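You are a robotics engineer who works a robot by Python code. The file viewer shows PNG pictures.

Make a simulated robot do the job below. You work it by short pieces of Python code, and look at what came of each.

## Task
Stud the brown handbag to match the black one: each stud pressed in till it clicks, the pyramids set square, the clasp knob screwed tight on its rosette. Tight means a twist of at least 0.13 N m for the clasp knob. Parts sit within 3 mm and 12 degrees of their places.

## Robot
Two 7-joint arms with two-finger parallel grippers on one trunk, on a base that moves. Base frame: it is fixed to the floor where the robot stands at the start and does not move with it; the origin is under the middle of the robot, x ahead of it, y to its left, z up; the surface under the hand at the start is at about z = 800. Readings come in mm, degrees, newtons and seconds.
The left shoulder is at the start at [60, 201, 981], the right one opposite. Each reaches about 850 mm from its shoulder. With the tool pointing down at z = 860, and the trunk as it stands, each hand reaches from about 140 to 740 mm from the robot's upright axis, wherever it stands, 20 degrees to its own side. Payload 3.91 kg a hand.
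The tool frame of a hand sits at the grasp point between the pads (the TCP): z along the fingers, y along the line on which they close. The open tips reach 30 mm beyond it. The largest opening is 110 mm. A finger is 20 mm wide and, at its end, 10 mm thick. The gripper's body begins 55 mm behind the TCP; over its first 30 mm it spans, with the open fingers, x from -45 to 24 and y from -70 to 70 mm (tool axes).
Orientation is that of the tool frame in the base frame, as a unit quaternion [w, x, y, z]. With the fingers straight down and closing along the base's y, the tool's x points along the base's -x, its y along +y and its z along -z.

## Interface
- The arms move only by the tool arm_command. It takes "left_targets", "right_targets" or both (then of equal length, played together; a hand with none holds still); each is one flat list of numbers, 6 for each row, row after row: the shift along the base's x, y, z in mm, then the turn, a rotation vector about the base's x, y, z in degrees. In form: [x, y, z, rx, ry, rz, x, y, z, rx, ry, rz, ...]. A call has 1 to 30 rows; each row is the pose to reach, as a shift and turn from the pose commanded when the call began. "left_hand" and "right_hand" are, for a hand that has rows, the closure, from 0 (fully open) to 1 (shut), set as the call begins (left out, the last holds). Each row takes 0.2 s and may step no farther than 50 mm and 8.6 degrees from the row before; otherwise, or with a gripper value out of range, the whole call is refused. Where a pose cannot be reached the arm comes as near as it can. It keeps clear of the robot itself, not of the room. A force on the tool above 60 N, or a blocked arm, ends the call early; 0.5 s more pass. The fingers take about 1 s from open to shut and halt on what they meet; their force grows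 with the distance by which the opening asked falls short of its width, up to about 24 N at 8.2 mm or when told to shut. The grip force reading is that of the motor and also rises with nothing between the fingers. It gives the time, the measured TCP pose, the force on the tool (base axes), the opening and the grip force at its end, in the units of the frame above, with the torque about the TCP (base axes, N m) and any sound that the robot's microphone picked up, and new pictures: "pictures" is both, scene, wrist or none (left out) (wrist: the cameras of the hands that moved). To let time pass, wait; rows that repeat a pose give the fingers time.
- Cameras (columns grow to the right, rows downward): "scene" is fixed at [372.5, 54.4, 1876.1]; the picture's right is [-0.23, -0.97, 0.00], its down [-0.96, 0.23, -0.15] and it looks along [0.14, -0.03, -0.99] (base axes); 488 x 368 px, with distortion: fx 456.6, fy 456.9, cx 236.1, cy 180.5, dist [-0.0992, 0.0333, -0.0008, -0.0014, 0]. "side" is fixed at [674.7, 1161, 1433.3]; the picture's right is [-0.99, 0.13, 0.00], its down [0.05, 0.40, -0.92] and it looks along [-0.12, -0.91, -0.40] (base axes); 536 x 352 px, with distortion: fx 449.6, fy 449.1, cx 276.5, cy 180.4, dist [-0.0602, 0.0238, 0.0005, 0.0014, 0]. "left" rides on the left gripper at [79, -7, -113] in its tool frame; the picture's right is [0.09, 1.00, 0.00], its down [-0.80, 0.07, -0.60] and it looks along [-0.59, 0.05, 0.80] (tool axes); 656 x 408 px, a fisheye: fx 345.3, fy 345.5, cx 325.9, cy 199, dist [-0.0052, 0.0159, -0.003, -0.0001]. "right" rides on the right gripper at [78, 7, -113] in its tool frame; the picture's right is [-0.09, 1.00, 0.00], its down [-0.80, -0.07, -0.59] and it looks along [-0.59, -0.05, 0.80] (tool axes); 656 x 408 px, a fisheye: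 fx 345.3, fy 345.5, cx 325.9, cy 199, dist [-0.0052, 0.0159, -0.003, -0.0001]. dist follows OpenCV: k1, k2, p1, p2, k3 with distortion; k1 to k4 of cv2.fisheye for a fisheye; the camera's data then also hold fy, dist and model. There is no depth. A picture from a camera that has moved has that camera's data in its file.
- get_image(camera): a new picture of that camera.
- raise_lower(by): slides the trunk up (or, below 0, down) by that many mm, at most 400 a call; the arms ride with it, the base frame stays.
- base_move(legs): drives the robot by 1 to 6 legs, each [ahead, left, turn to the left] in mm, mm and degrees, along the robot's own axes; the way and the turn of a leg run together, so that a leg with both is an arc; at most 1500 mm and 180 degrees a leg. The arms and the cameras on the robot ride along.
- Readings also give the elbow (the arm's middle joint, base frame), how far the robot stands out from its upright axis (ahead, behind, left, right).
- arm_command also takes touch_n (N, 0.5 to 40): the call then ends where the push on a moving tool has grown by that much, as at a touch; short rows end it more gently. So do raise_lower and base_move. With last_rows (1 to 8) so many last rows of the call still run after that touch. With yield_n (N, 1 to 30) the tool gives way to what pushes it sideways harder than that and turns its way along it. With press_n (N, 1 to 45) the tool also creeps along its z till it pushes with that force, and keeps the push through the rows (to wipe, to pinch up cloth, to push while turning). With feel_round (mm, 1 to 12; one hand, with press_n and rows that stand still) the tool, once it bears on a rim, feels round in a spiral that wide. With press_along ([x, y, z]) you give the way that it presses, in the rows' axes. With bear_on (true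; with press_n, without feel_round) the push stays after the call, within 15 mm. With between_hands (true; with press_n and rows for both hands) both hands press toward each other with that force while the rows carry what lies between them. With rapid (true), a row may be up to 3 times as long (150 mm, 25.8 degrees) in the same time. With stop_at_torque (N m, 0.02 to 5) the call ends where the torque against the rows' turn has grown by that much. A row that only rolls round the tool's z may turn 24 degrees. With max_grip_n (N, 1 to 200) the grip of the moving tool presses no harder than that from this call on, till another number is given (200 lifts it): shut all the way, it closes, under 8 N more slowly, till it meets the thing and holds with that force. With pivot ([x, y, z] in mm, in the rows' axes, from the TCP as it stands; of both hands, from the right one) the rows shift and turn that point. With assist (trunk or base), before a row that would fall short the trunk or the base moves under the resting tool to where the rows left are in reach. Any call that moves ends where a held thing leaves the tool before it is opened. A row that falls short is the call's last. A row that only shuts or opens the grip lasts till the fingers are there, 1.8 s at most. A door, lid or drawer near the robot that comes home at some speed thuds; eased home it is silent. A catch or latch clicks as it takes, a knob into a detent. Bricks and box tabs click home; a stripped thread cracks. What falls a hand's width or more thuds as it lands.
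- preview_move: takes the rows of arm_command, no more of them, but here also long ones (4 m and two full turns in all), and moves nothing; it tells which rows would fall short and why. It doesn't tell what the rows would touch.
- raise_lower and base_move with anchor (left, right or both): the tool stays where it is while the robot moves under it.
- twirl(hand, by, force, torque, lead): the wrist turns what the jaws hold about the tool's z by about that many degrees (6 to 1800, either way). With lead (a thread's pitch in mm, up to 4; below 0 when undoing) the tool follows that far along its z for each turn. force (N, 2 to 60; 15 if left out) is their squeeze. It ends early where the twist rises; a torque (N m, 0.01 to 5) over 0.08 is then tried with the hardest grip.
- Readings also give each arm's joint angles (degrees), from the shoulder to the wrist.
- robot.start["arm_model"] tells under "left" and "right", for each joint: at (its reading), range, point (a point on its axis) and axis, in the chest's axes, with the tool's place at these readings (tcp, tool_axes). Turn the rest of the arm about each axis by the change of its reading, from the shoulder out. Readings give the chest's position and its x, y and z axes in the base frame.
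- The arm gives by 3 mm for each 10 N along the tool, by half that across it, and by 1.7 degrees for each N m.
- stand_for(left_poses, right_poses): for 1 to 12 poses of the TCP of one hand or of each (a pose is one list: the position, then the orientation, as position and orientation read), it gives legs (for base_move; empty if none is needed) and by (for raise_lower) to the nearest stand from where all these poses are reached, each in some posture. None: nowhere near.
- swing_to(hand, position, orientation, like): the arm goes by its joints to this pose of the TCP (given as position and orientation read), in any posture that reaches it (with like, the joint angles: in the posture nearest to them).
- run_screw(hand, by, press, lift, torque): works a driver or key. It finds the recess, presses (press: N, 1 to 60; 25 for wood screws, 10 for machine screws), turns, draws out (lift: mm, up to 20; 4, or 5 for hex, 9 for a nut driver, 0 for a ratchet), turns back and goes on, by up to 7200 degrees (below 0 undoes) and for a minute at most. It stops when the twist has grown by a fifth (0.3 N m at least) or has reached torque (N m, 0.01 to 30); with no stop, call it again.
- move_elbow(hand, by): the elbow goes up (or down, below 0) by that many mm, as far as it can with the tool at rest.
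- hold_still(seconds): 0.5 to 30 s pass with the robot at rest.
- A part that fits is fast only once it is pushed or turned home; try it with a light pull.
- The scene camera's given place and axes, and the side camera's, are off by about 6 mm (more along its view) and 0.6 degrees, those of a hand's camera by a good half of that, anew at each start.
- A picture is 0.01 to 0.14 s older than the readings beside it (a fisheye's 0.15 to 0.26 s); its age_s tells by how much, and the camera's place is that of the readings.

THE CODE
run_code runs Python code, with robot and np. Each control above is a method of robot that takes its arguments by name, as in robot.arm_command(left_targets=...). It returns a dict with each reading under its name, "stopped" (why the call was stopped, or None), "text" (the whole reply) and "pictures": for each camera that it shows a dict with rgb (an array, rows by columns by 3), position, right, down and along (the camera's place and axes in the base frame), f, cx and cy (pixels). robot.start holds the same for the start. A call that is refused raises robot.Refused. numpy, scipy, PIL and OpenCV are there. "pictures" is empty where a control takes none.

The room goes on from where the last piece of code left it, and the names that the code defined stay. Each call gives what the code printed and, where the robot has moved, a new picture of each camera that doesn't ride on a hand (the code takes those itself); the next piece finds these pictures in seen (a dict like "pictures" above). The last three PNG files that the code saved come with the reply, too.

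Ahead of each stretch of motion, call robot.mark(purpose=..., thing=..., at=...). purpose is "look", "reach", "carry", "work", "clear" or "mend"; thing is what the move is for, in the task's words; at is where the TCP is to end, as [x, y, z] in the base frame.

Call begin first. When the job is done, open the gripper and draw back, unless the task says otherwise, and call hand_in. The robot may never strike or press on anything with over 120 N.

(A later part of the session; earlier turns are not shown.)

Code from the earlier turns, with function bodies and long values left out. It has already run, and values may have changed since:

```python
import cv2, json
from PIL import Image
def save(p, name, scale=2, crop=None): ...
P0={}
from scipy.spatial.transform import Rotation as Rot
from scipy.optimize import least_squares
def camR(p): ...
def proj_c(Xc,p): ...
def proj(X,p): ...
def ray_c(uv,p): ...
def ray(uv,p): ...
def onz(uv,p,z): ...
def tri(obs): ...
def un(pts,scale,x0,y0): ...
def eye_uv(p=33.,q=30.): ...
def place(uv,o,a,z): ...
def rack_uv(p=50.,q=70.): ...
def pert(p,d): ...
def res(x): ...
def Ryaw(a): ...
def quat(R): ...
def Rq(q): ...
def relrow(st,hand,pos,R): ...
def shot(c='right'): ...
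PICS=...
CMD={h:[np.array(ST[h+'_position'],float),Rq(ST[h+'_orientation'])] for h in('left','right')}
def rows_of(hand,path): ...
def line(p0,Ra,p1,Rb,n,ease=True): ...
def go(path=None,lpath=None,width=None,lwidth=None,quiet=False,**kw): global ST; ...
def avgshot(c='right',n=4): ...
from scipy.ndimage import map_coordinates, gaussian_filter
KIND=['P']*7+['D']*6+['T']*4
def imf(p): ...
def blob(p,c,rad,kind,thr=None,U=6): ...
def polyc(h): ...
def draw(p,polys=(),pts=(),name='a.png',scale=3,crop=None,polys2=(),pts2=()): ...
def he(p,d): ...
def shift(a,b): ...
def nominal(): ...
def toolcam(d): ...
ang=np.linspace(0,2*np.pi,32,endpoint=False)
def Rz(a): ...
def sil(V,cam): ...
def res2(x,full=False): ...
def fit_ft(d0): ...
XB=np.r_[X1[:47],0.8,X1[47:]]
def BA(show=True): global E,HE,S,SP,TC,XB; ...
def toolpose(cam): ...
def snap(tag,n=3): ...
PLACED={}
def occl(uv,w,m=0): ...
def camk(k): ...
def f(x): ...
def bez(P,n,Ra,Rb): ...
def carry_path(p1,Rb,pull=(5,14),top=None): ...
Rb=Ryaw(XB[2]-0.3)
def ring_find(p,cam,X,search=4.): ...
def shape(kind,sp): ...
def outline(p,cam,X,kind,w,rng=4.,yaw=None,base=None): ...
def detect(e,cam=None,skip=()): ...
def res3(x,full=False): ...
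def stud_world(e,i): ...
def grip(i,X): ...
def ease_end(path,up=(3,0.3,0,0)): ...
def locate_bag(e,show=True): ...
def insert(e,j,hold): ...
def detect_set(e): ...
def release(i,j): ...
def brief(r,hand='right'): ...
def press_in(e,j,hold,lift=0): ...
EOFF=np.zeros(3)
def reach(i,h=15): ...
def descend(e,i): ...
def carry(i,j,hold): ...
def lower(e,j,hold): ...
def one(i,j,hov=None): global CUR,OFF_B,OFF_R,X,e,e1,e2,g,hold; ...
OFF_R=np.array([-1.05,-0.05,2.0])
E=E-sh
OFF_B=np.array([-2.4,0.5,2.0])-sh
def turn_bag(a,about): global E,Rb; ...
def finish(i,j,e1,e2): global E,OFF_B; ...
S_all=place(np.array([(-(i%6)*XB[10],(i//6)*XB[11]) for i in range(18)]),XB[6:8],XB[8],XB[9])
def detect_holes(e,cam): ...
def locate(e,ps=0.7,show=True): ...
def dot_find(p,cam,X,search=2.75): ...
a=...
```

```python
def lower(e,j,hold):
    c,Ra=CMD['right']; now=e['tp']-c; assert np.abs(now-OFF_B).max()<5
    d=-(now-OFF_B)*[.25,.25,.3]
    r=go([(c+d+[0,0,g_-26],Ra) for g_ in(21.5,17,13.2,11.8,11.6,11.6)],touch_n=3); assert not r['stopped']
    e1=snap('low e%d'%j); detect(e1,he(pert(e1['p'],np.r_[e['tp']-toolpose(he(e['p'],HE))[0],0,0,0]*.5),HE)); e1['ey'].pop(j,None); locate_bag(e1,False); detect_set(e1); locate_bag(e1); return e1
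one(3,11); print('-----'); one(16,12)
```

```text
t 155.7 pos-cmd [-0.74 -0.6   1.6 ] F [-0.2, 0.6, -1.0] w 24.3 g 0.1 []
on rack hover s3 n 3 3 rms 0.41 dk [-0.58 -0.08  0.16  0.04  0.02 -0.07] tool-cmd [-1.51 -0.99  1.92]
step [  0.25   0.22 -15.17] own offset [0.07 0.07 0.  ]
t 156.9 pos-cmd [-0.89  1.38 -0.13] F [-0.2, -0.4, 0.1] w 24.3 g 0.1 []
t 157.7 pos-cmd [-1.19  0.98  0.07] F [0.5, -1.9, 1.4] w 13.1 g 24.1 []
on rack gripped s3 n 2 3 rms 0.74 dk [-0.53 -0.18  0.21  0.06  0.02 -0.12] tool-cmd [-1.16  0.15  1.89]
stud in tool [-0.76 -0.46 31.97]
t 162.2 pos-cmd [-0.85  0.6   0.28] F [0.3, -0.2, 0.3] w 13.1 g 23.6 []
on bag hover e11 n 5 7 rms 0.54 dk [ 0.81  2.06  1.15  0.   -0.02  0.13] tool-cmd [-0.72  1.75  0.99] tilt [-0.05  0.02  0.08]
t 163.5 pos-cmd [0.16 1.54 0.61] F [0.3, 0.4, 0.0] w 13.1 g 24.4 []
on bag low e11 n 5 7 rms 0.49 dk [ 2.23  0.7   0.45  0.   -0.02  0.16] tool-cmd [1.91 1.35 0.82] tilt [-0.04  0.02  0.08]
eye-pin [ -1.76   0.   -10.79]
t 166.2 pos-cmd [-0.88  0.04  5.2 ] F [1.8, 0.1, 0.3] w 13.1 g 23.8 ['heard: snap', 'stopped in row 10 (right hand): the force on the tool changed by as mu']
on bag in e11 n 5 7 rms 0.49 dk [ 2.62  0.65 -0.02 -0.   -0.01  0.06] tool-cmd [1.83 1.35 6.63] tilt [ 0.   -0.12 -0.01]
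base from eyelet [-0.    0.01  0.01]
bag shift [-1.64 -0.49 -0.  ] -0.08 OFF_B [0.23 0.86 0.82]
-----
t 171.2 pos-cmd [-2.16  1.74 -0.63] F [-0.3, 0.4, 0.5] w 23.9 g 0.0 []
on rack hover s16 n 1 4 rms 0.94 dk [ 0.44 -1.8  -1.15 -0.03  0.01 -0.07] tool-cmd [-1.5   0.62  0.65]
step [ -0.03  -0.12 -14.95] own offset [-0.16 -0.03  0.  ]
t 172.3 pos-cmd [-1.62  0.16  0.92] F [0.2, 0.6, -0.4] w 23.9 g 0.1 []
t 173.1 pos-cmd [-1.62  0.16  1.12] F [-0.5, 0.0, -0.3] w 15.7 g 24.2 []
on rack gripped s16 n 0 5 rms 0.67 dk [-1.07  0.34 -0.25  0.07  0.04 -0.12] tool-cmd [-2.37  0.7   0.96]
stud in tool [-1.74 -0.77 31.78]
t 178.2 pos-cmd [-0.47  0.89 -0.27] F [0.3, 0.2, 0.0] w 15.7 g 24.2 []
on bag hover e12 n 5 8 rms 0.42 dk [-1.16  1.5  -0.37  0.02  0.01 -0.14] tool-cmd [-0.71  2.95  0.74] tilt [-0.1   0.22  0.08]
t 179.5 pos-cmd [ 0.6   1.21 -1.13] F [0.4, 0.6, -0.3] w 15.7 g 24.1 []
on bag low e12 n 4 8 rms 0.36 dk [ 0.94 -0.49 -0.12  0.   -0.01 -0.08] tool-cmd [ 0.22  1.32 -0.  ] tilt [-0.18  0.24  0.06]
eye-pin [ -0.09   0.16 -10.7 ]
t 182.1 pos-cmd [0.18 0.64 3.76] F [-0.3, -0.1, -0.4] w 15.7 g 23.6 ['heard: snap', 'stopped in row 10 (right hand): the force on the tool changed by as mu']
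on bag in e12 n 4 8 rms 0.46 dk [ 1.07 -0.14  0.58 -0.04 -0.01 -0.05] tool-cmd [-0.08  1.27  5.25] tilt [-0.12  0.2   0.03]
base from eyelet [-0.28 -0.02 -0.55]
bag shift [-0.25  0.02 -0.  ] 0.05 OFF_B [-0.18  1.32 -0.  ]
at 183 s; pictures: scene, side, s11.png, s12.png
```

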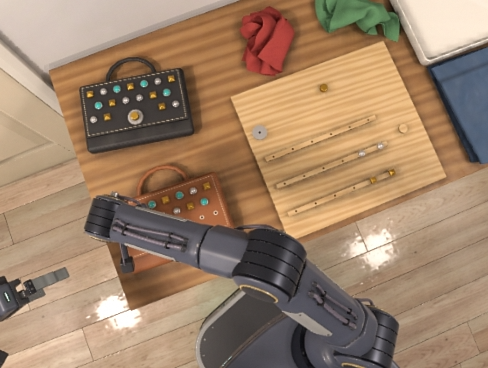

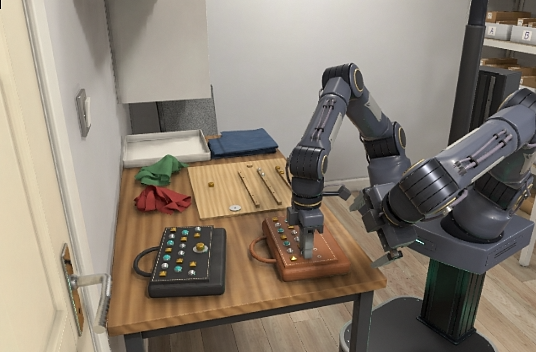

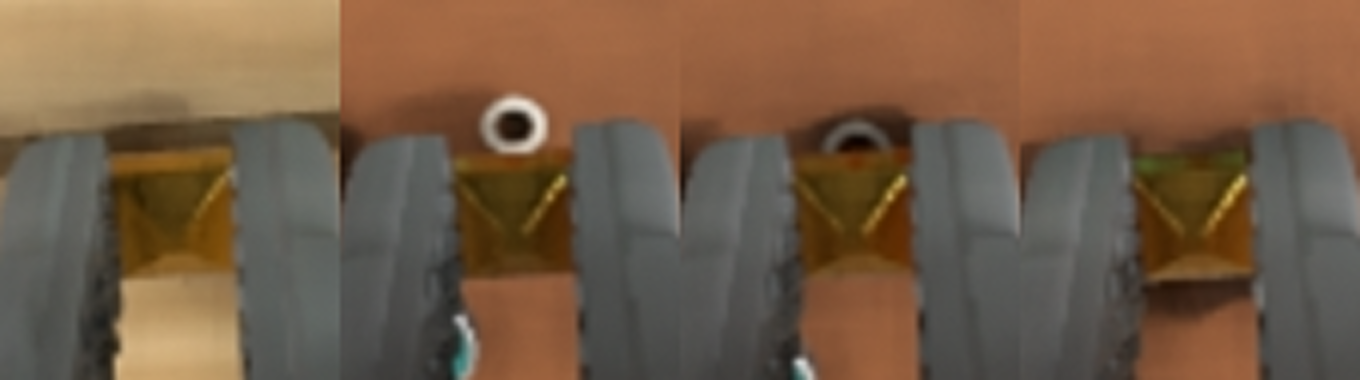

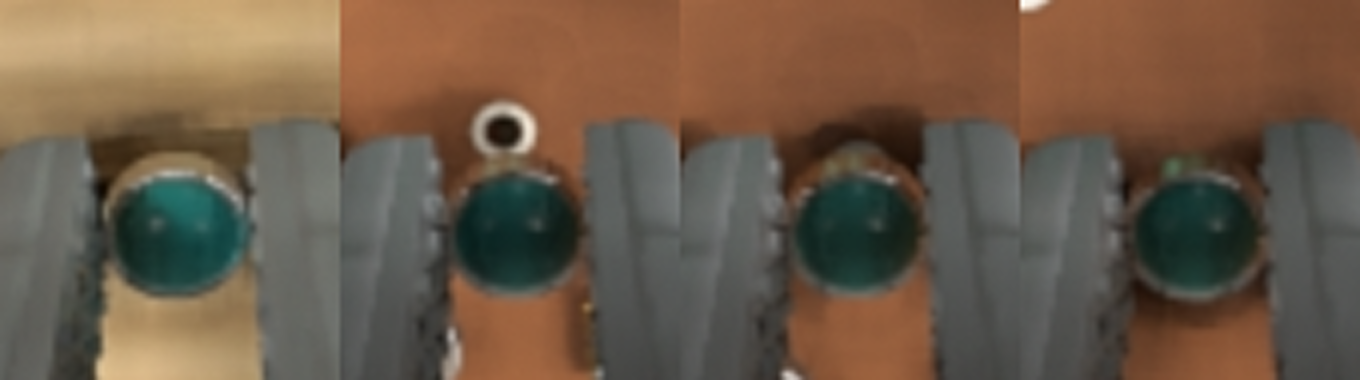

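```python
one(10,13); print('-----'); one(4,14)
```

```text
t 187.5 pos-cmd [ 0.83 -1.43 -2.95] F [0.1, 0.4, 0.3] w 23.8 g 0.0 []
on rack hover s10 n 2 3 rms 1.17 dk [-0.25 -0.03  2.11  0.04 -0.   -0.01] tool-cmd [ 0.25 -1.08 -0.69]
step [ -0.36   0.16 -14.79] own offset [-0.12 -0.04  0.  ]
t 188.7 pos-cmd [-0.21  1.11 -2.06] F [-0.1, 0.1, -0.3] w 23.8 g 0.0 []
t 189.5 pos-cmd [-0.41  0.31 -0.56] F [0.6, -0.6, 0.2] w 13.6 g 23.7 []
on rack gripped s10 n 1 5 rms 0.4 dk [ 0.88  0.22 -0.05  0.01 -0.02 -0.05] tool-cmd [-1.03  0.21  0.36]
stud in tool [ 0.12 -0.12 32.16]
t 193.2 pos-cmd [ 0.63  1.43 -1.55] F [-0.2, -0.2, 0.3] w 13.6 g 23.9 []
on bag hover e13 n 3 9 rms 0.5 dk [ 0.78  2.04  0.59  0.04 -0.03 -0.04] tool-cmd [0.85 1.41 0.56] tilt [-0.05  0.26  0.  ]
t 194.6 pos-cmd [-0.12  1.66 -1.39] F [0.2, 0.4, 0.0] w 13.6 g 23.9 []
on bag low e13 n 3 5 rms 0.55 dk [ 0.92  0.94  0.85  0.06 -0.02 -0.05] tool-cmd [0.42 1.4  0.94] tilt [-0.09  0.22 -0.04]
eye-pin [ -0.22  -0.01 -12.12]
t 196.8 pos-cmd [-0.79  1.47  5.73] F [0.5, -1.5, -0.7] w 13.6 g 23.4 ['heard: snap', 'stopped in row 8 (right hand): the force on the tool changed by as muc']
on bag in e13 n 3 6 rms 0.48 dk [ 0.62 -0.42  0.45  0.03 -0.   -0.1 ] tool-cmd [0.2  1.38 6.4 ] tilt [-0.12  0.19 -0.05]
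base from eyelet [-0.21 -0.04 -0.34]
bag shift [-0.55 -0.03 -0.  ] 0.05 OFF_B [-0.23  1.36  0.94]
-----
t 200.9 pos-cmd [-0.79 -1.89 -1.11] F [-1.1, -0.4, 0.1] w 23.4 g 0.0 []
on rack hover s4 n 2 5 rms 0.51 dk [ 0.26  0.16  0.2   0.11 -0.01 -0.06] tool-cmd [-0.52 -0.86 -0.22]
step [  0.     0.15 -14.65] own offset [ 0.11 -0.02  0.  ]
t 202.0 pos-cmd [-0.99  1.36 -0.76] F [0.6, 0.2, -0.6] w 23.4 g 0.0 []
t 203.2 pos-cmd [-1.09  1.56 -0.36] F [0.4, -0.6, 0.0] w 13.0 g 23.7 []
on rack gripped s4 n 1 5 rms 0.67 dk [ 0.76 -1.04 -0.19  0.03 -0.01 -0.15] tool-cmd [-0.81  0.95  0.25]
stud in tool [ 0.33 -0.72 31.26]
t 207.4 pos-cmd [0.44 0.24 0.94] F [0.6, 0.0, -0.2] w 13.0 g 23.7 []
on bag hover e14 n 2 9 rms 0.38 dk [-0.29  0.55  0.26  0.02 -0.01  0.07] tool-cmd [-0.27  0.28  1.87] tilt [-0.14  0.09 -0.02]
t 208.8 pos-cmd [-0.17  0.77  0.13] F [-0.2, -0.6, 0.5] w 13.0 g 23.7 []
on bag low e14 n 2 4 rms 0.64 dk [ 0.27 -1.6   1.12  0.03 -0.02 -0.05] tool-cmd [-0.59 -0.32  0.77] tilt [-0.19  0.12 -0.15]
eye-pin [  0.41   1.51 -11.64]
t 211.2 pos-cmd [-0.58  0.26  4.77] F [-1.3, -0.9, -0.6] w 13.0 g 24.0 ['heard: snap', 'stopped in row 9 (right hand): the force on the tool changed by as muc']
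on bag in e14 n 2 4 rms 0.45 dk [-0.47 -0.12  0.53  0.03 -0.01 -0.11] tool-cmd [-0.62 -0.06  6.  ] tilt [-0.11  0.06 -0.13]
base from eyelet [ 0.01  0.3  -0.57]
bag shift [ 0.1   0.56 -0.  ] 0.06 OFF_B [-0.5   0.37  0.77]
at 212 s; pictures: scene, side, s13.png, s14.png
```

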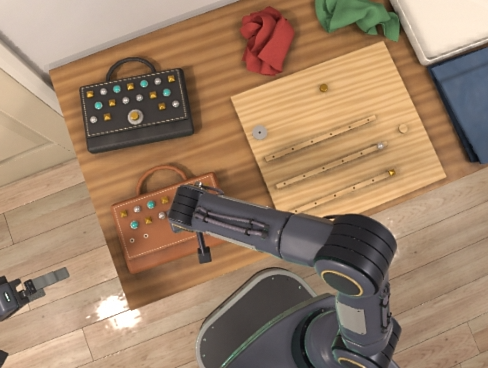

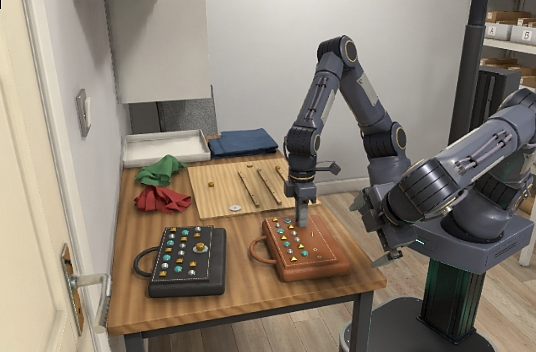

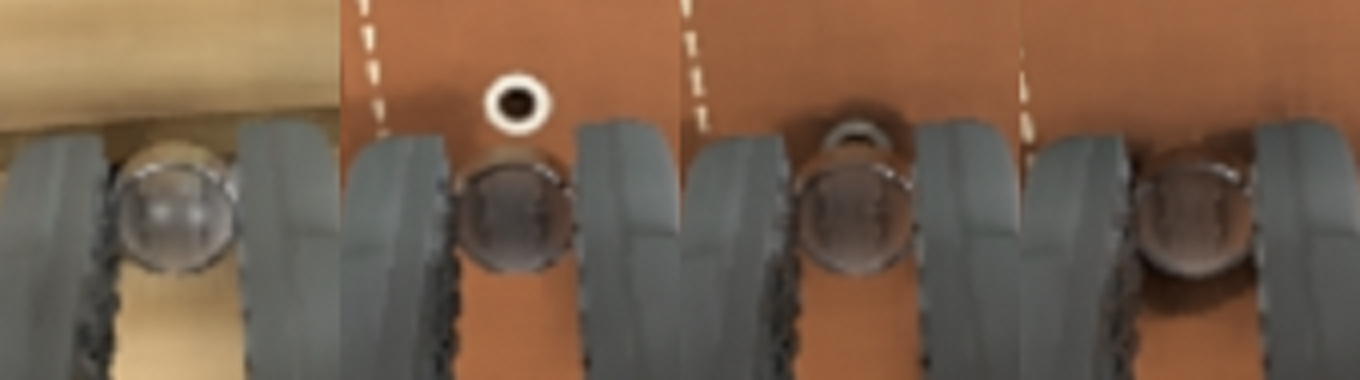

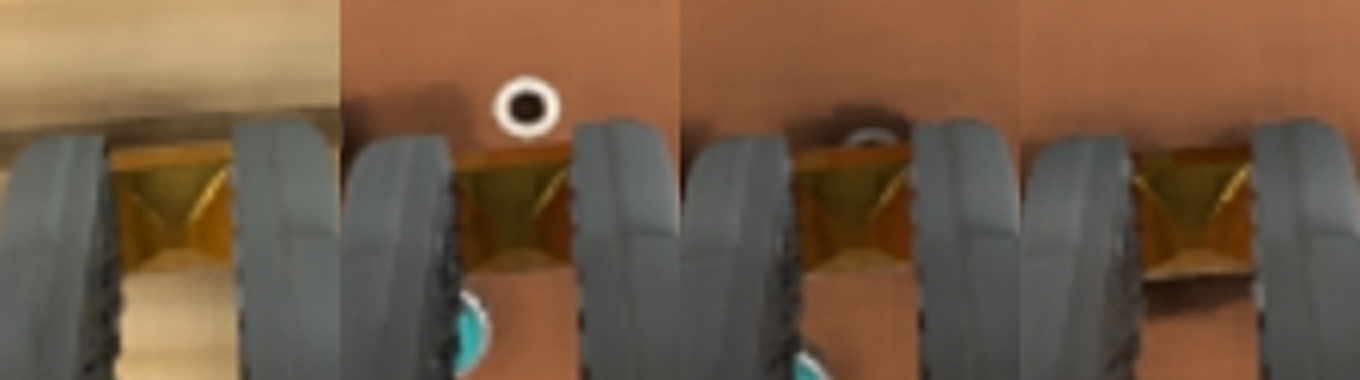

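```python
_carry=carry
def carry(i,j,hold):
    global EOFF
    e=_carry(i,j,hold); u=e['ey'].pop(j); locate_bag(e); EOFF=onz(u,e['cam'],E[j][2])[0]-E[j]; print('EOFF',EOFF); assert np.abs(EOFF).max()<1
    return e
one(5,15); print('-----'); one(11,16)
```

```text
t 215.9 pos-cmd [-1.98 -1.61  1.32] F [-0.1, 0.5, -0.5] w 24.0 g 0.0 []
on rack hover s5 n 1 4 rms 0.75 dk [ 0.55  1.13  1.1   0.07 -0.03 -0.04] tool-cmd [-1.41 -1.27  1.65]
step [  0.18   0.34 -15.26] own offset [0.12 0.07 0.  ]
t 217.1 pos-cmd [0.65 1.35 1.99] F [-0.1, -0.5, -0.2] w 24.0 g 0.1 []
t 217.9 pos-cmd [0.65 1.65 2.29] F [-0.2, -0.5, -0.4] w 13.1 g 23.9 []
on rack gripped s5 n 0 3 rms 0.84 dk [ 0.25  0.59  1.49  0.05 -0.02 -0.03] tool-cmd [-0.65  0.91  1.98]
stud in tool [ 0.59 -0.59 32.54]
t 223.1 pos-cmd [-0.57  0.69  0.69] F [0.8, 0.1, -0.7] w 13.1 g 23.7 []
on bag hover e15 n 2 8 rms 0.39 dk [ 0.04  0.11  0.08  0.   -0.   -0.09] tool-cmd [-1.08  0.16  0.96] tilt [-0.15 -0.15 -0.02]
on bag hover e15 n 1 8 rms 0.39 dk [ 0.03  0.17  0.06 -0.   -0.   -0.1 ] tool-cmd [-1.08  0.2   0.94] tilt [-0.15 -0.15 -0.02]
EOFF [-0.02  0.06  0.  ]
t 224.5 pos-cmd [-1.62  1.05  1.28] F [-0.2, -0.2, 0.4] w 13.1 g 24.6 []
on bag low e15 n 1 5 rms 0.38 dk [-0.05 -0.73 -0.35  0.    0.01  0.04] tool-cmd [-1.43  0.05  1.71] tilt [-0.27 -0.14 -0.08]
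eye-pin [  0.69   0.49 -11.64]
t 227.1 pos-cmd [-0.81  0.96  5.32] F [-1.3, -1.3, -1.2] w 13.1 g 24.3 ['heard: snap', 'stopped in row 10 (right hand): the force on the tool changed by as mu']
on bag in e15 n 1 5 rms 0.57 dk [-0.04 -0.72 -0.74  0.01  0.02  0.07] tool-cmd [-1.34  0.05  6.77] tilt [-0.26 -0.08 -0.04]
base from eyelet [ 0.04  0.06 -0.73]
bag shift [ 0.08  0.55 -0.  ] -0.04 OFF_B [-1.3   0.61  1.71]
-----
t 232.8 pos-cmd [0.32 3.47 1.16] F [-0.8, -0.1, -0.6] w 23.9 g 0.0 []
on rack hover s11 n 1 6 rms 0.62 dk [ 0.9  -1.2  -0.1   0.02 -0.04 -0.02] tool-cmd [0.86 1.59 2.39]
step [ -0.39  -0.14 -15.2 ] own offset [-0.13 -0.01  0.  ]
t 234.0 pos-cmd [0.11 3.01 2.06] F [-0.6, -0.1, 0.1] w 23.9 g 0.0 []
t 234.5 pos-cmd [-0.69  1.41  0.96] F [-0.7, 0.0, 0.0] w 13.3 g 24.3 []
on rack gripped s11 n 0 5 rms 0.46 dk [-0.24 -0.8  -0.18  0.02  0.   -0.  ] tool-cmd [-0.48  1.32  2.22]
stud in tool [-0.06 -0.43 31.91]
t 239.9 pos-cmd [0.72 0.48 1.07] F [-0.4, 0.5, -0.3] w 13.3 g 23.8 []
on bag hover e16 n 1 10 rms 0.51 dk [-0.86  0.58  0.44 -0.02 -0.01  0.  ] tool-cmd [-1.06  0.75  1.49] tilt [ 0.05  0.29 -0.09]
on bag hover e16 n 0 10 rms 0.48 dk [-0.52  0.25  0.11 -0.01 -0.   -0.02] tool-cmd [-0.73  0.41  1.16] tilt [ 0.06  0.3  -0.11]
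EOFF [ 0.19 -0.37  0.  ]
t 241.2 pos-cmd [1.36 0.43 1.15] F [-0.1, -1.6, 0.7] w 13.3 g 23.9 []
on bag low e16 n 0 6 rms 0.4 dk [-1.03 -0.47 -0.05 -0.01  0.01 -0.  ] tool-cmd [-0.18 -0.24  1.08] tilt [-0.01  0.29 -0.15]
eye-pin [ -0.62   0.43 -10.78]
t 243.9 pos-cmd [ 0.58 -0.    6.73] F [-0.6, 0.4, -0.4] w 13.3 g 23.8 ['heard: snap', 'stopped in row 10 (right hand): the force on the tool changed by as mu']
on bag in e16 n 0 6 rms 0.55 dk [-1.71 -0.49 -0.09 -0.01  0.01 -0.01] tool-cmd [-0.96  0.45  6.69] tilt [-0.06  0.25 -0.12]
base from eyelet [-0.55  0.29 -0.2 ]
bag shift [1.03 0.21 0.  ] 0.0 OFF_B [0.46 0.32 1.08]
at 245 s; pictures: scene, side, s15.png, s16.png
```

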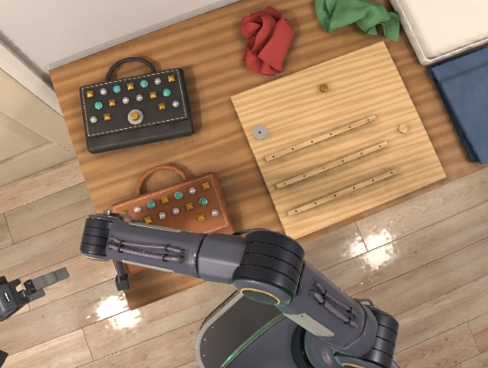

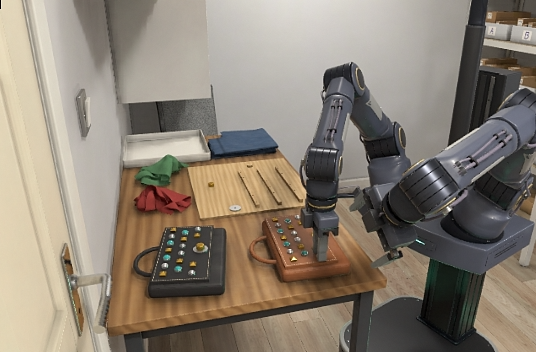

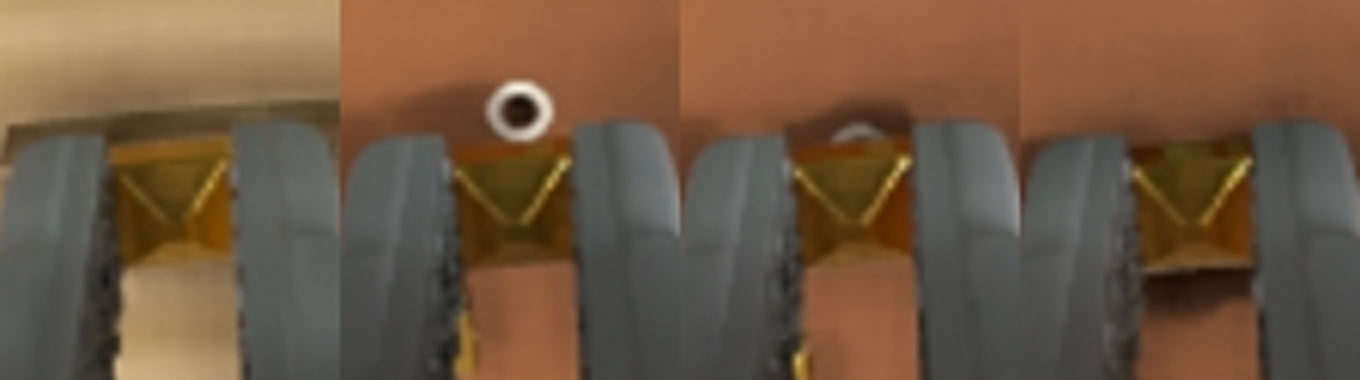

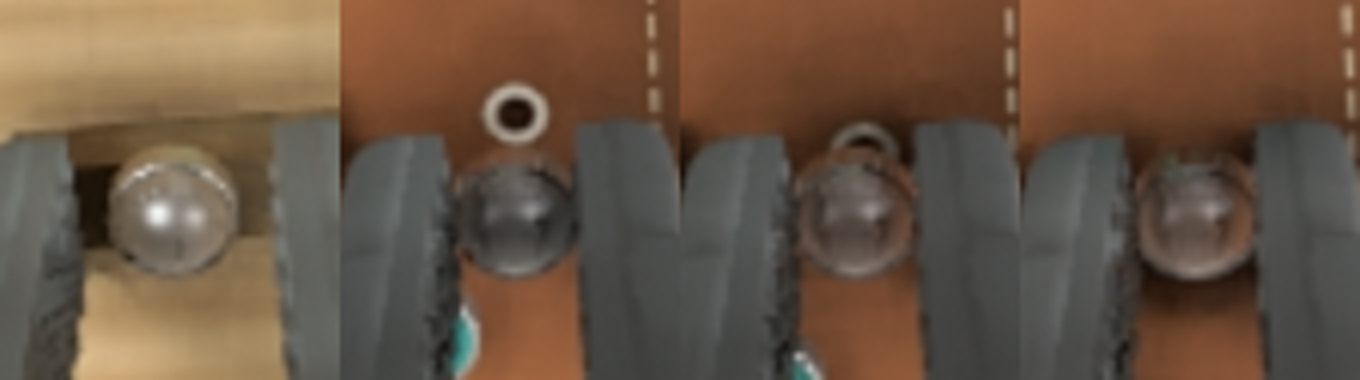

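```python
def visible(X,m=12):
    out=[]
    for k,a in enumerate(PICS):
        if 'cam' not in a or 'w' not in a: continue
        cam=a['cam']
        if (X-cam['position'])@cam['along']<=0: continue
        c=proj(X,cam)[0]; D=np.linalg.norm(X-cam['position']); rad=m*345/D
        if rad<c[0]<656-rad and c[1]>rad and not occl(c,a['w'],rad): out.append((k,a['tag'],c.round(0),round(D)))
    return out
def tiles(lst,half,scale,name,cols=4):
    T=[]
    for k,tag,c,D in lst:
        im=np.pad(PICS[k]['p']['rgb'],((half,half),(half,half),(0,0)))[int(c[1]):int(c[1])+2*half,int(c[0]):int(c[0])+2*half]
        im=cv2.resize(im,None,fx=scale,fy=scale,interpolation=cv2.INTER_CUBIC); cv2.putText(im,'%d %s'%(k,tag),(4,16),0,.55,(0,0,255),1); T.append(im)
    while len(T)%cols: T.append(T[0]*0)
    Image.fromarray(np.vstack([np.hstack(T[i:i+cols]) for i in range(0,len(T),cols)])).save(name)
vr=visible(np.array([637,-67,812.]),16); vk=visible(np.array([709,-248,818.]),9)
def bagpt(u,v,z=0):
    o=E[7:13].mean(0); return o+Rz(XB[2])@np.array([v,u,z])
vp=visible(bagpt(0,-45,6),8)
print(vr);print(vk);print(vp)
vr=sorted(vr,key=lambda a:a[3])[:8]; vk=sorted(vk,key=lambda a:a[3])[:8]; vp=sorted(vp,key=lambda a:a[3])[:16:2]
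tiles(vr,32,6,'a.png'); tiles(vk,16,12,'b.png'); tiles(vp,20,10,'c.png')
```

```text
[(5, 'hover e0', array([141., 223.]), 313), (13, 'hover e1', array([112., 224.]), 333), (17, 'hover e2', array([ 88., 226.]), 354), (21, 'hover e3', array([ 66., 227.]), 376), (22, 'in e3', array([ 52., 245.]), 363), (25, 'hover e4', array([ 46., 227.]), 402), (26, 'in e4', array([ 32., 243.]), 388), (29, 'hover e5', array([ 25., 229.]), 427), (30, 'in e5', array([ 17., 240.]), 414), (54, 'hover e10', array([ 67., 247.]), 402), (55, 'low e10', array([ 60., 258.]), 392), (56, 'in e10', array([ 56., 265.]), 388), (59, 'hover e11', array([ 50., 250.]), 426), (60, 'low e11', array([ 43., 257.]), 418), (61, 'in e11', array([ 39., 265.]), 414), (62, 'hover s16', array([597., 201.]), 296), (63, 'gripped s16', array([606., 215.]), 289), (64, 'hover e12', array([ 34., 251.]), 454), (65, 'low e12', array([ 29., 259.]), 445), (66, 'in e12', array([ 24., 267.]), 441), (79, 'hover e15', array([ 57., 269.]), 454), (82, 'hover s11', array([608., 255.]), 366), (83, 'gripped s11', array([615., 268.]), 360), (84, 'hover e16', array([ 39., 270.]), 478)]
[(5, 'hover e0', array([ 37., 265.]), 465), (13, 'hover e1', array([ 21., 265.]), 491), (17, 'hover e2', array([  9., 264.]), 518), (49, 'hover e9', array([ 16., 279.]), 541)]
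[(34, 'hover e6', array([118.,  15.]), 195), (35, 'low e6', array([103.,  20.]), 183), (36, 'in e6', array([91., 21.]), 174), (39, 'hover e7', array([482.,  38.]), 184), (40, 'low e7', array([498.,  43.]), 170), (41, 'in e7', array([508.,  50.]), 160), (44, 'hover e8', array([417.,  35.]), 174), (45, 'low e8', array([429.,  41.]), 158), (46, 'in e8', array([437.,  47.]), 148), (49, 'hover e9', array([357.,  35.]), 170), (50, 'low e9', array([357.,  45.]), 152), (51, 'in e9', array([358.,  49.]), 142), (54, 'hover e10', array([280.,  43.]), 170), (55, 'low e10', array([280.,  47.]), 152), (56, 'in e10', array([276.,  53.]), 143), (59, 'hover e11', array([216.,  56.]), 176), (60, 'low e11', array([207.,  57.]), 162), (61, 'in e11', array([200.,  67.]), 153), (64, 'hover e12', array([158.,  72.]), 191), (65, 'low e12', array([148.,  78.]), 177), (66, 'in e12', array([137.,  87.]), 168), (69, 'hover e13', array([506.,  98.]), 199), (70, 'low e13', array([517., 109.]), 188), (71, 'in e13', array([529., 119.]), 178), (74, 'hover e14', array([452., 100.]), 187), (75, 'low e14', array([463., 112.]), 173), (76, 'in e14', array([468., 121.]), 162), (79, 'hover e15', array([201., 119.]), 191), (80, 'low e15', array([193., 130.]), 179), (81, 'in e15', array([184., 140.]), 169), (84, 'hover e16', array([148., 128.]), 205), (85, 'low e16', array([138., 138.]), 194), (86, 'in e16', array([127., 150.]), 186)]
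at 245 s; pictures: a.png, b.png, c.png
```

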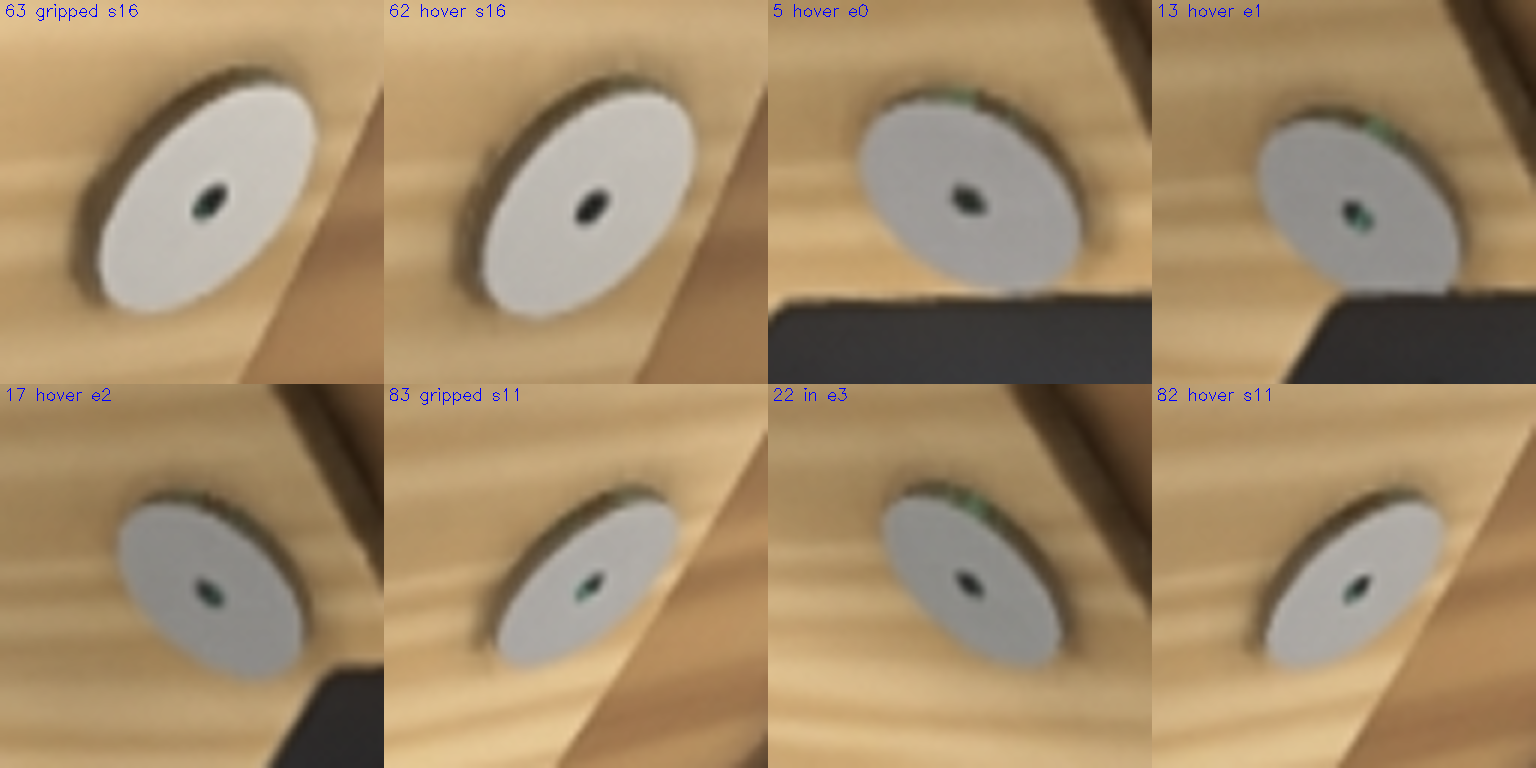

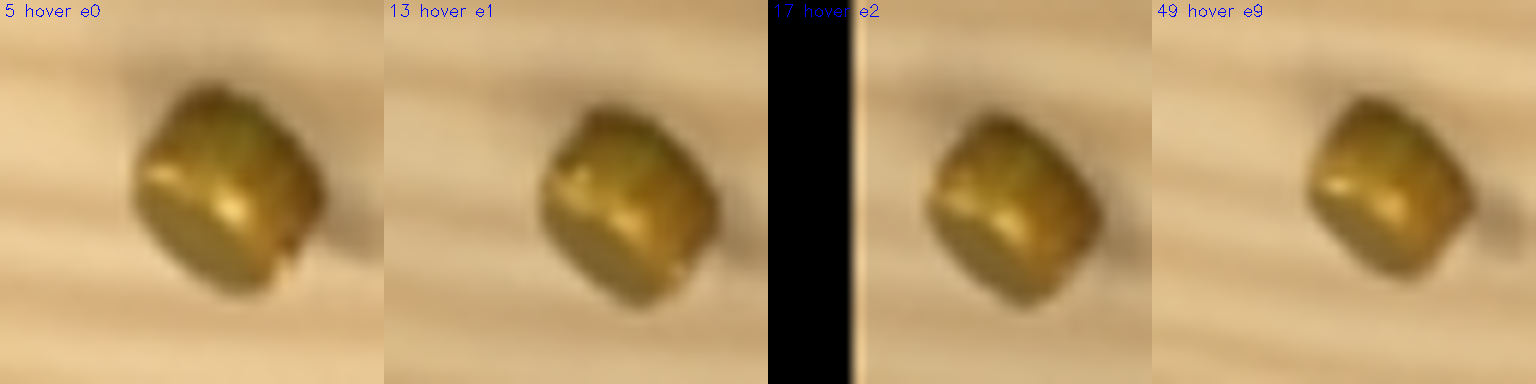

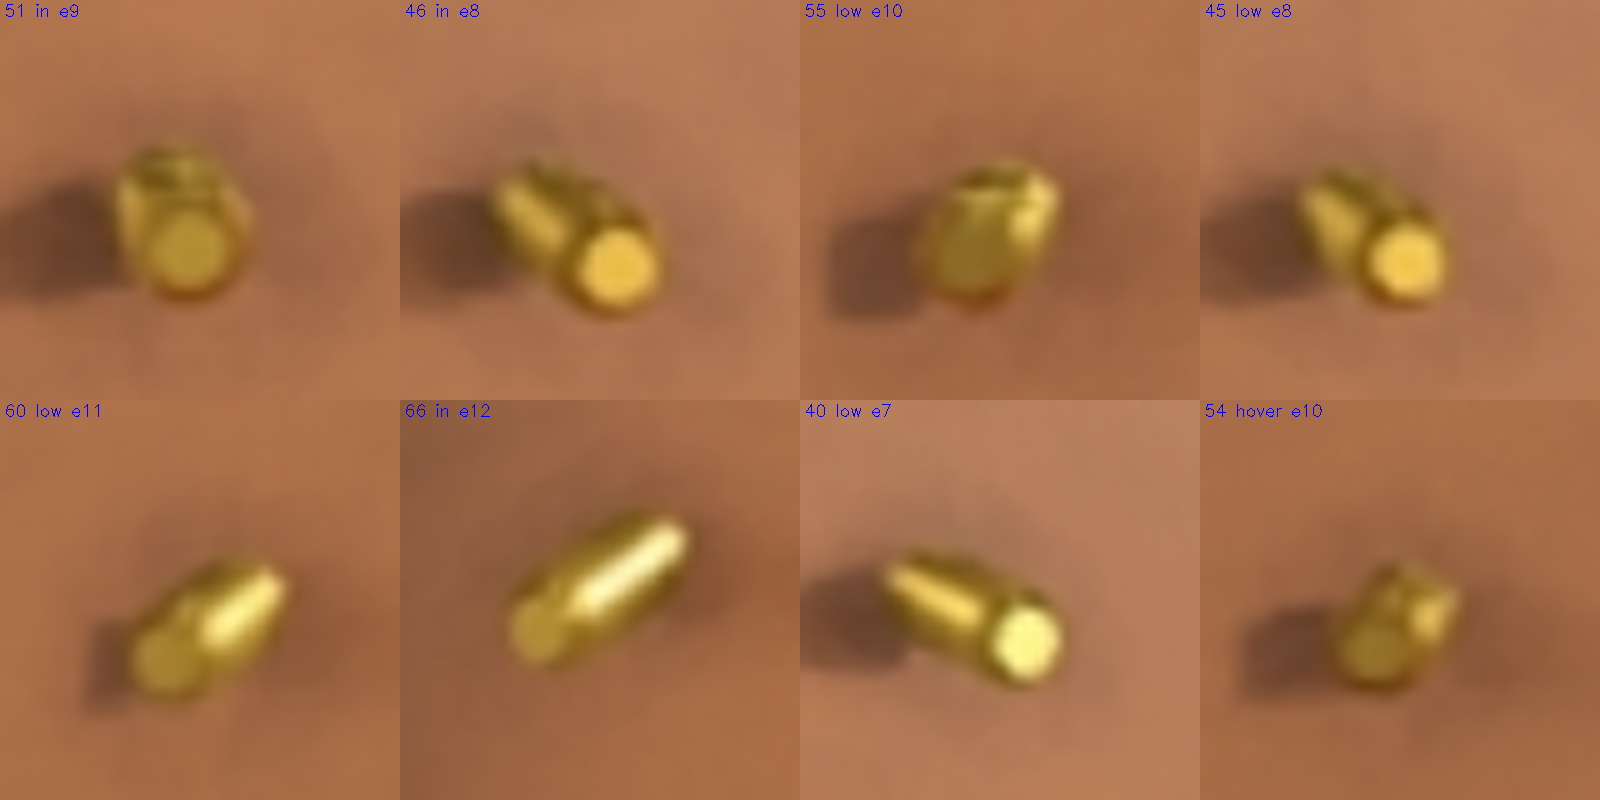

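```python
def relocate(a):
    ms={j:polyc(h)[0] for j,h in a.get('ps',{}).items()}
    def f(dk):
        cam=he(pert(a['p'],dk),HE); rr=[dk/np.array([5,5,.6,.08,.08,1.])]
        for i,u in a['ey'].items(): rr.append((proj(E[i],cam)[0]-u)/.2)
        for j,c in ms.items(): rr.append((polyc(sil(shape(KIND[PLACED[j]],SP)@Rz(XB[2]).T+E[j],cam))[0]-c)/.7)
        return np.concatenate(rr)
    s=least_squares(f,np.zeros(6),loss='soft_l1',f_scale=1.5); return he(pert(a['p'],s.x),HE)
tp_=[(188,247),(217,267),(175,255),(207,262),(168,260),(139,230),(226,241),(175,249)]
obs=[(un([t],10,int(c[0])-20,int(c[1])-20)[0],relocate(PICS[k])) for t,(k,_,c,_) in zip(tp_,vp)]
PT=tri(obs); print('post top',PT,[(proj(PT,c)[0]-u).round(1).tolist() for u,c in obs]); PB=Rz(XB[2]).T@(PT-bagpt(0,0)); print('in bag',PB)
hp=[(209,201),(208,207),(200,200),(206,215),(209,210),(205,202),(201,200),(205,204)]
obs=[(un([t],6,int(c[0])-32,int(c[1])-32)[0],PICS[k]['cam'] if ' s' in tag else he(PICS[k]['p'],HE)) for t,(k,tag,c,_) in zip(hp,vr)]
RO=tri(obs); print('rosette top',RO,[(proj(RO,c)[0]-u).round(1).tolist() for u,c in obs])
for k in(63,62,5):
    a=PICS[k]; cam=a['cam'] if k!=5 else he(a['p'],HE); h=blob(a['p'],proj(RO,cam)[0],16,'D'); W=onz(h,cam,RO[2])
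    s=least_squares(lambda x:np.hypot(W[:,0]-x[0],W[:,1]-x[1])-x[2],[RO[0],RO[1],17],loss='soft_l1',f_scale=.3); print(k,s.x)
def cyl(X,r_,z0,z1): return np.vstack([np.c_[X[0]+r_*np.cos(ang),X[1]+r_*np.sin(ang),0*ang+z] for z in(z0,z1)])
a=PICS[63]; draw(a['p'],[proj(cyl(RO,18,RO[2],0)[:32],a['cam']),proj(cyl(RO,18,RO[2]-3,0)[:32],a['cam'])],name='a.png',scale=12,crop=(570,180,640,250))
# knob
kobs=[(he(PICS[k]['p'],HE),PICS[k]['p']) for k in(5,13,49)]+[(pert(P0['scene'],XB[29:35]),P0['scene']),(pert(P0['side'],XB[35:41]),P0['side'])]
KX=np.array([709,-248,818.]); hs=[blob(p_,proj(KX,c)[0],11*c['f']/np.linalg.norm(KX-c['position']),'P',thr=.42) for c,p_ in kobs]
def f(x):
    o=[]
    for (c,_),h in zip(kobs,hs):
        cm,Am=polyc(sil(cyl(x,x[2],x[3],x[4]),c)); cc,A=polyc(h); o+=[*(cm-cc),(np.sqrt(Am)-np.sqrt(A))*.7]
    return np.r_[o,(x[3]-(RO[2]-3))/.5,(x[2]-9)/2]
s=least_squares(f,[709,-248,9,809,823]); KN=s.x; print('knob',KN,s.fun)
a=PICS[5]; draw(a['p'],[proj(cyl(KN,KN[2],KN[3],0)[:32],kobs[0][0]),proj(cyl(KN,KN[2],KN[4],0)[:32],kobs[0][0])],name='b.png',scale=20,crop=(20,248,58,284))
# the finished clasp on the black bag
save(P0['side'],'c.png',20,(180,230,225,265))
```

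```text
post top [450.22 181.31 854.78] [[0.3, 0.2], [0.0, -0.1], [-0.5, 0.4], [0.1, -0.3], [-0.2, -0.1], [0.2, -0.2], [-0.1, -0.1], [0.3, 0.2]]
in bag [-44.95   0.06  10.23]
rosette top [637.64 -65.11 813.34] [[0.1, 0.4], [-0.2, 0.1], [0.3, 0.4], [-0.3, -0.7], [0.2, -0.2], [0.1, 0.3], [-0.2, -0.4], [-0.0, 0.2]]
63 [637.22 -65.61  18.16]
62 [637.45 -65.39  18.27]
5 [637.21 -65.05  18.14]
knob [ 710.56 -246.14    9.63  810.31  819.01] [ 0.26  0.18 -0.12  0.14 -0.88 -0.05 -0.66  0.84 -0.01 -0.16  0.06 -0.05 -0.2  -0.02 -0.04 -0.06  0.32]
at 245 s; pictures: a.png, b.png, c.png
```

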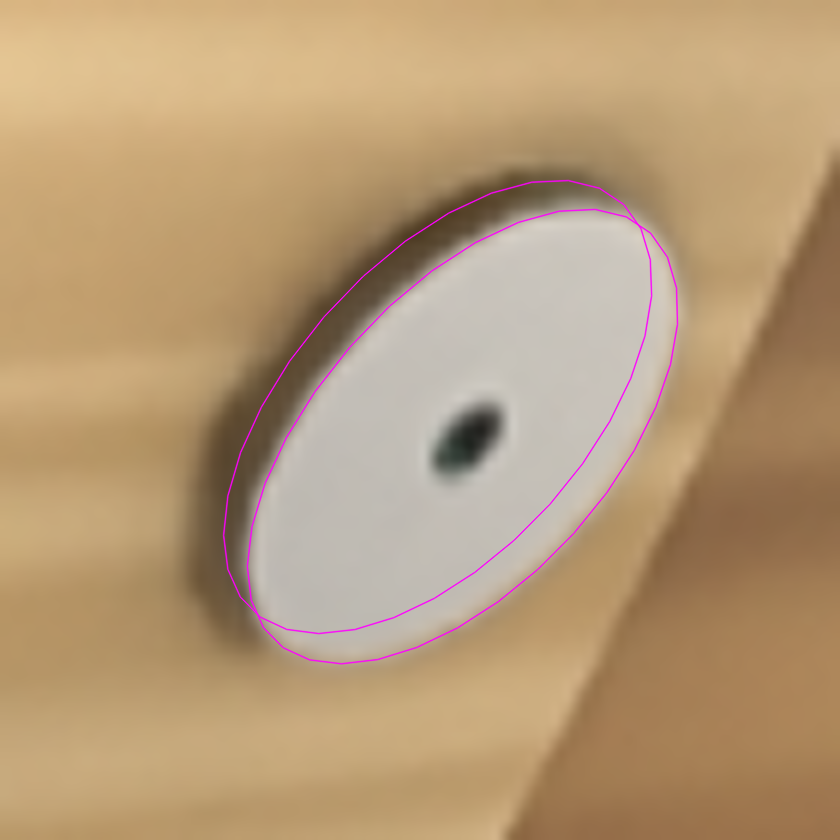

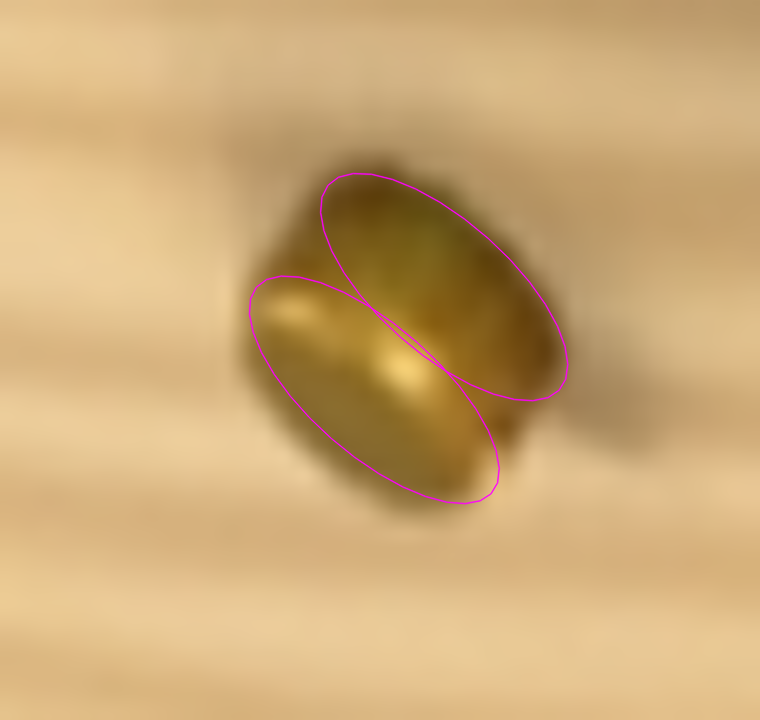

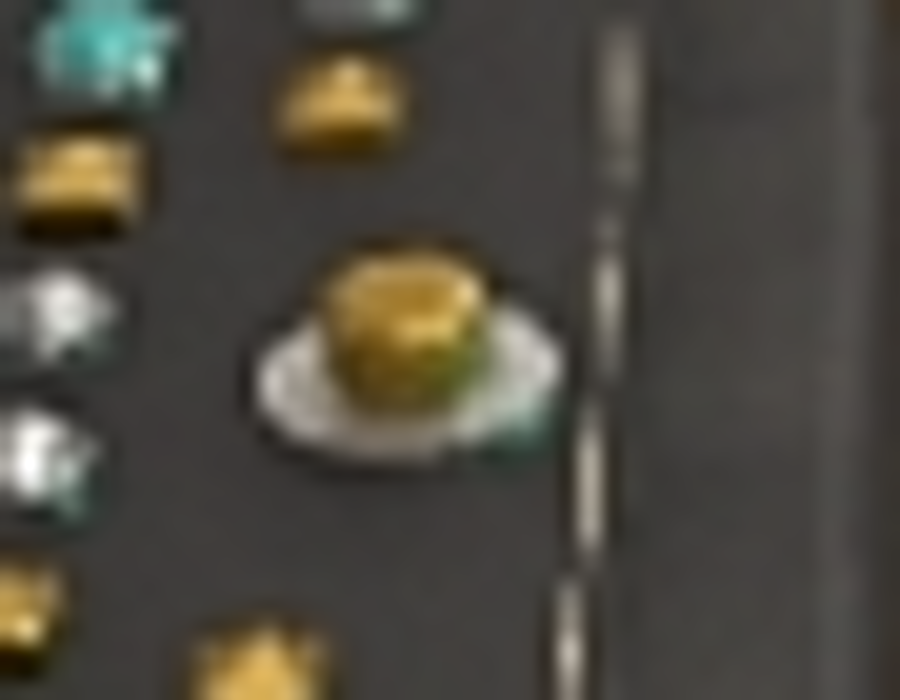

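```python
RO=np.array([637.4,-65.3,813.3]); BOARD=809.5; TIP=30.7
robot.mark(purpose='reach',thing='rosette',at=[637.4,-65.3,841])
tgt=np.array([RO[0],RO[1],BOARD+TIP+32+3])-OFF_R; p0,Ra=CMD['right']; a=p0+[0,0,10]
path=[(a,Ra)]+bez([a,[a[0],a[1],928],[*(tgt[:2]+(p0[:2]-tgt[:2])*0.08),915],tgt],None,Ra,Rb)
print(np.array([q for q,_ in path])[:6])
r=go(ease_end(path,(3,0.5,0,0)))
e=snap('hover rosette'); detect(e); locate(e)
draw(e['p'],[proj(cyl(RO,18,RO[2],0)[:32],e['cam'])],[proj(RO,e['cam'])[0]]+list(e['ho'].values()),'a.png',3,(0,0,656,290))
```

```text
[[453.82 280.6  885.17]
 [460.35 268.32 898.03]
 [472.91 244.67 904.9 ]
 [488.31 215.69 908.96]
 [506.64 181.19 911.17]
 [525.61 145.51 911.65]]
t 248.6 pos-cmd [-0.53  1.74  0.28] F [0.2, -0.6, -0.3] w 24.5 g 0.1 []
on rack hover rosette n 0 3 rms 0.63 dk [ 0.54 -1.14  0.61 -0.03 -0.03 -0.01] tool-cmd [-0.48 -0.55  0.29]
at 249 s; pictures: scene, side, a.png
```

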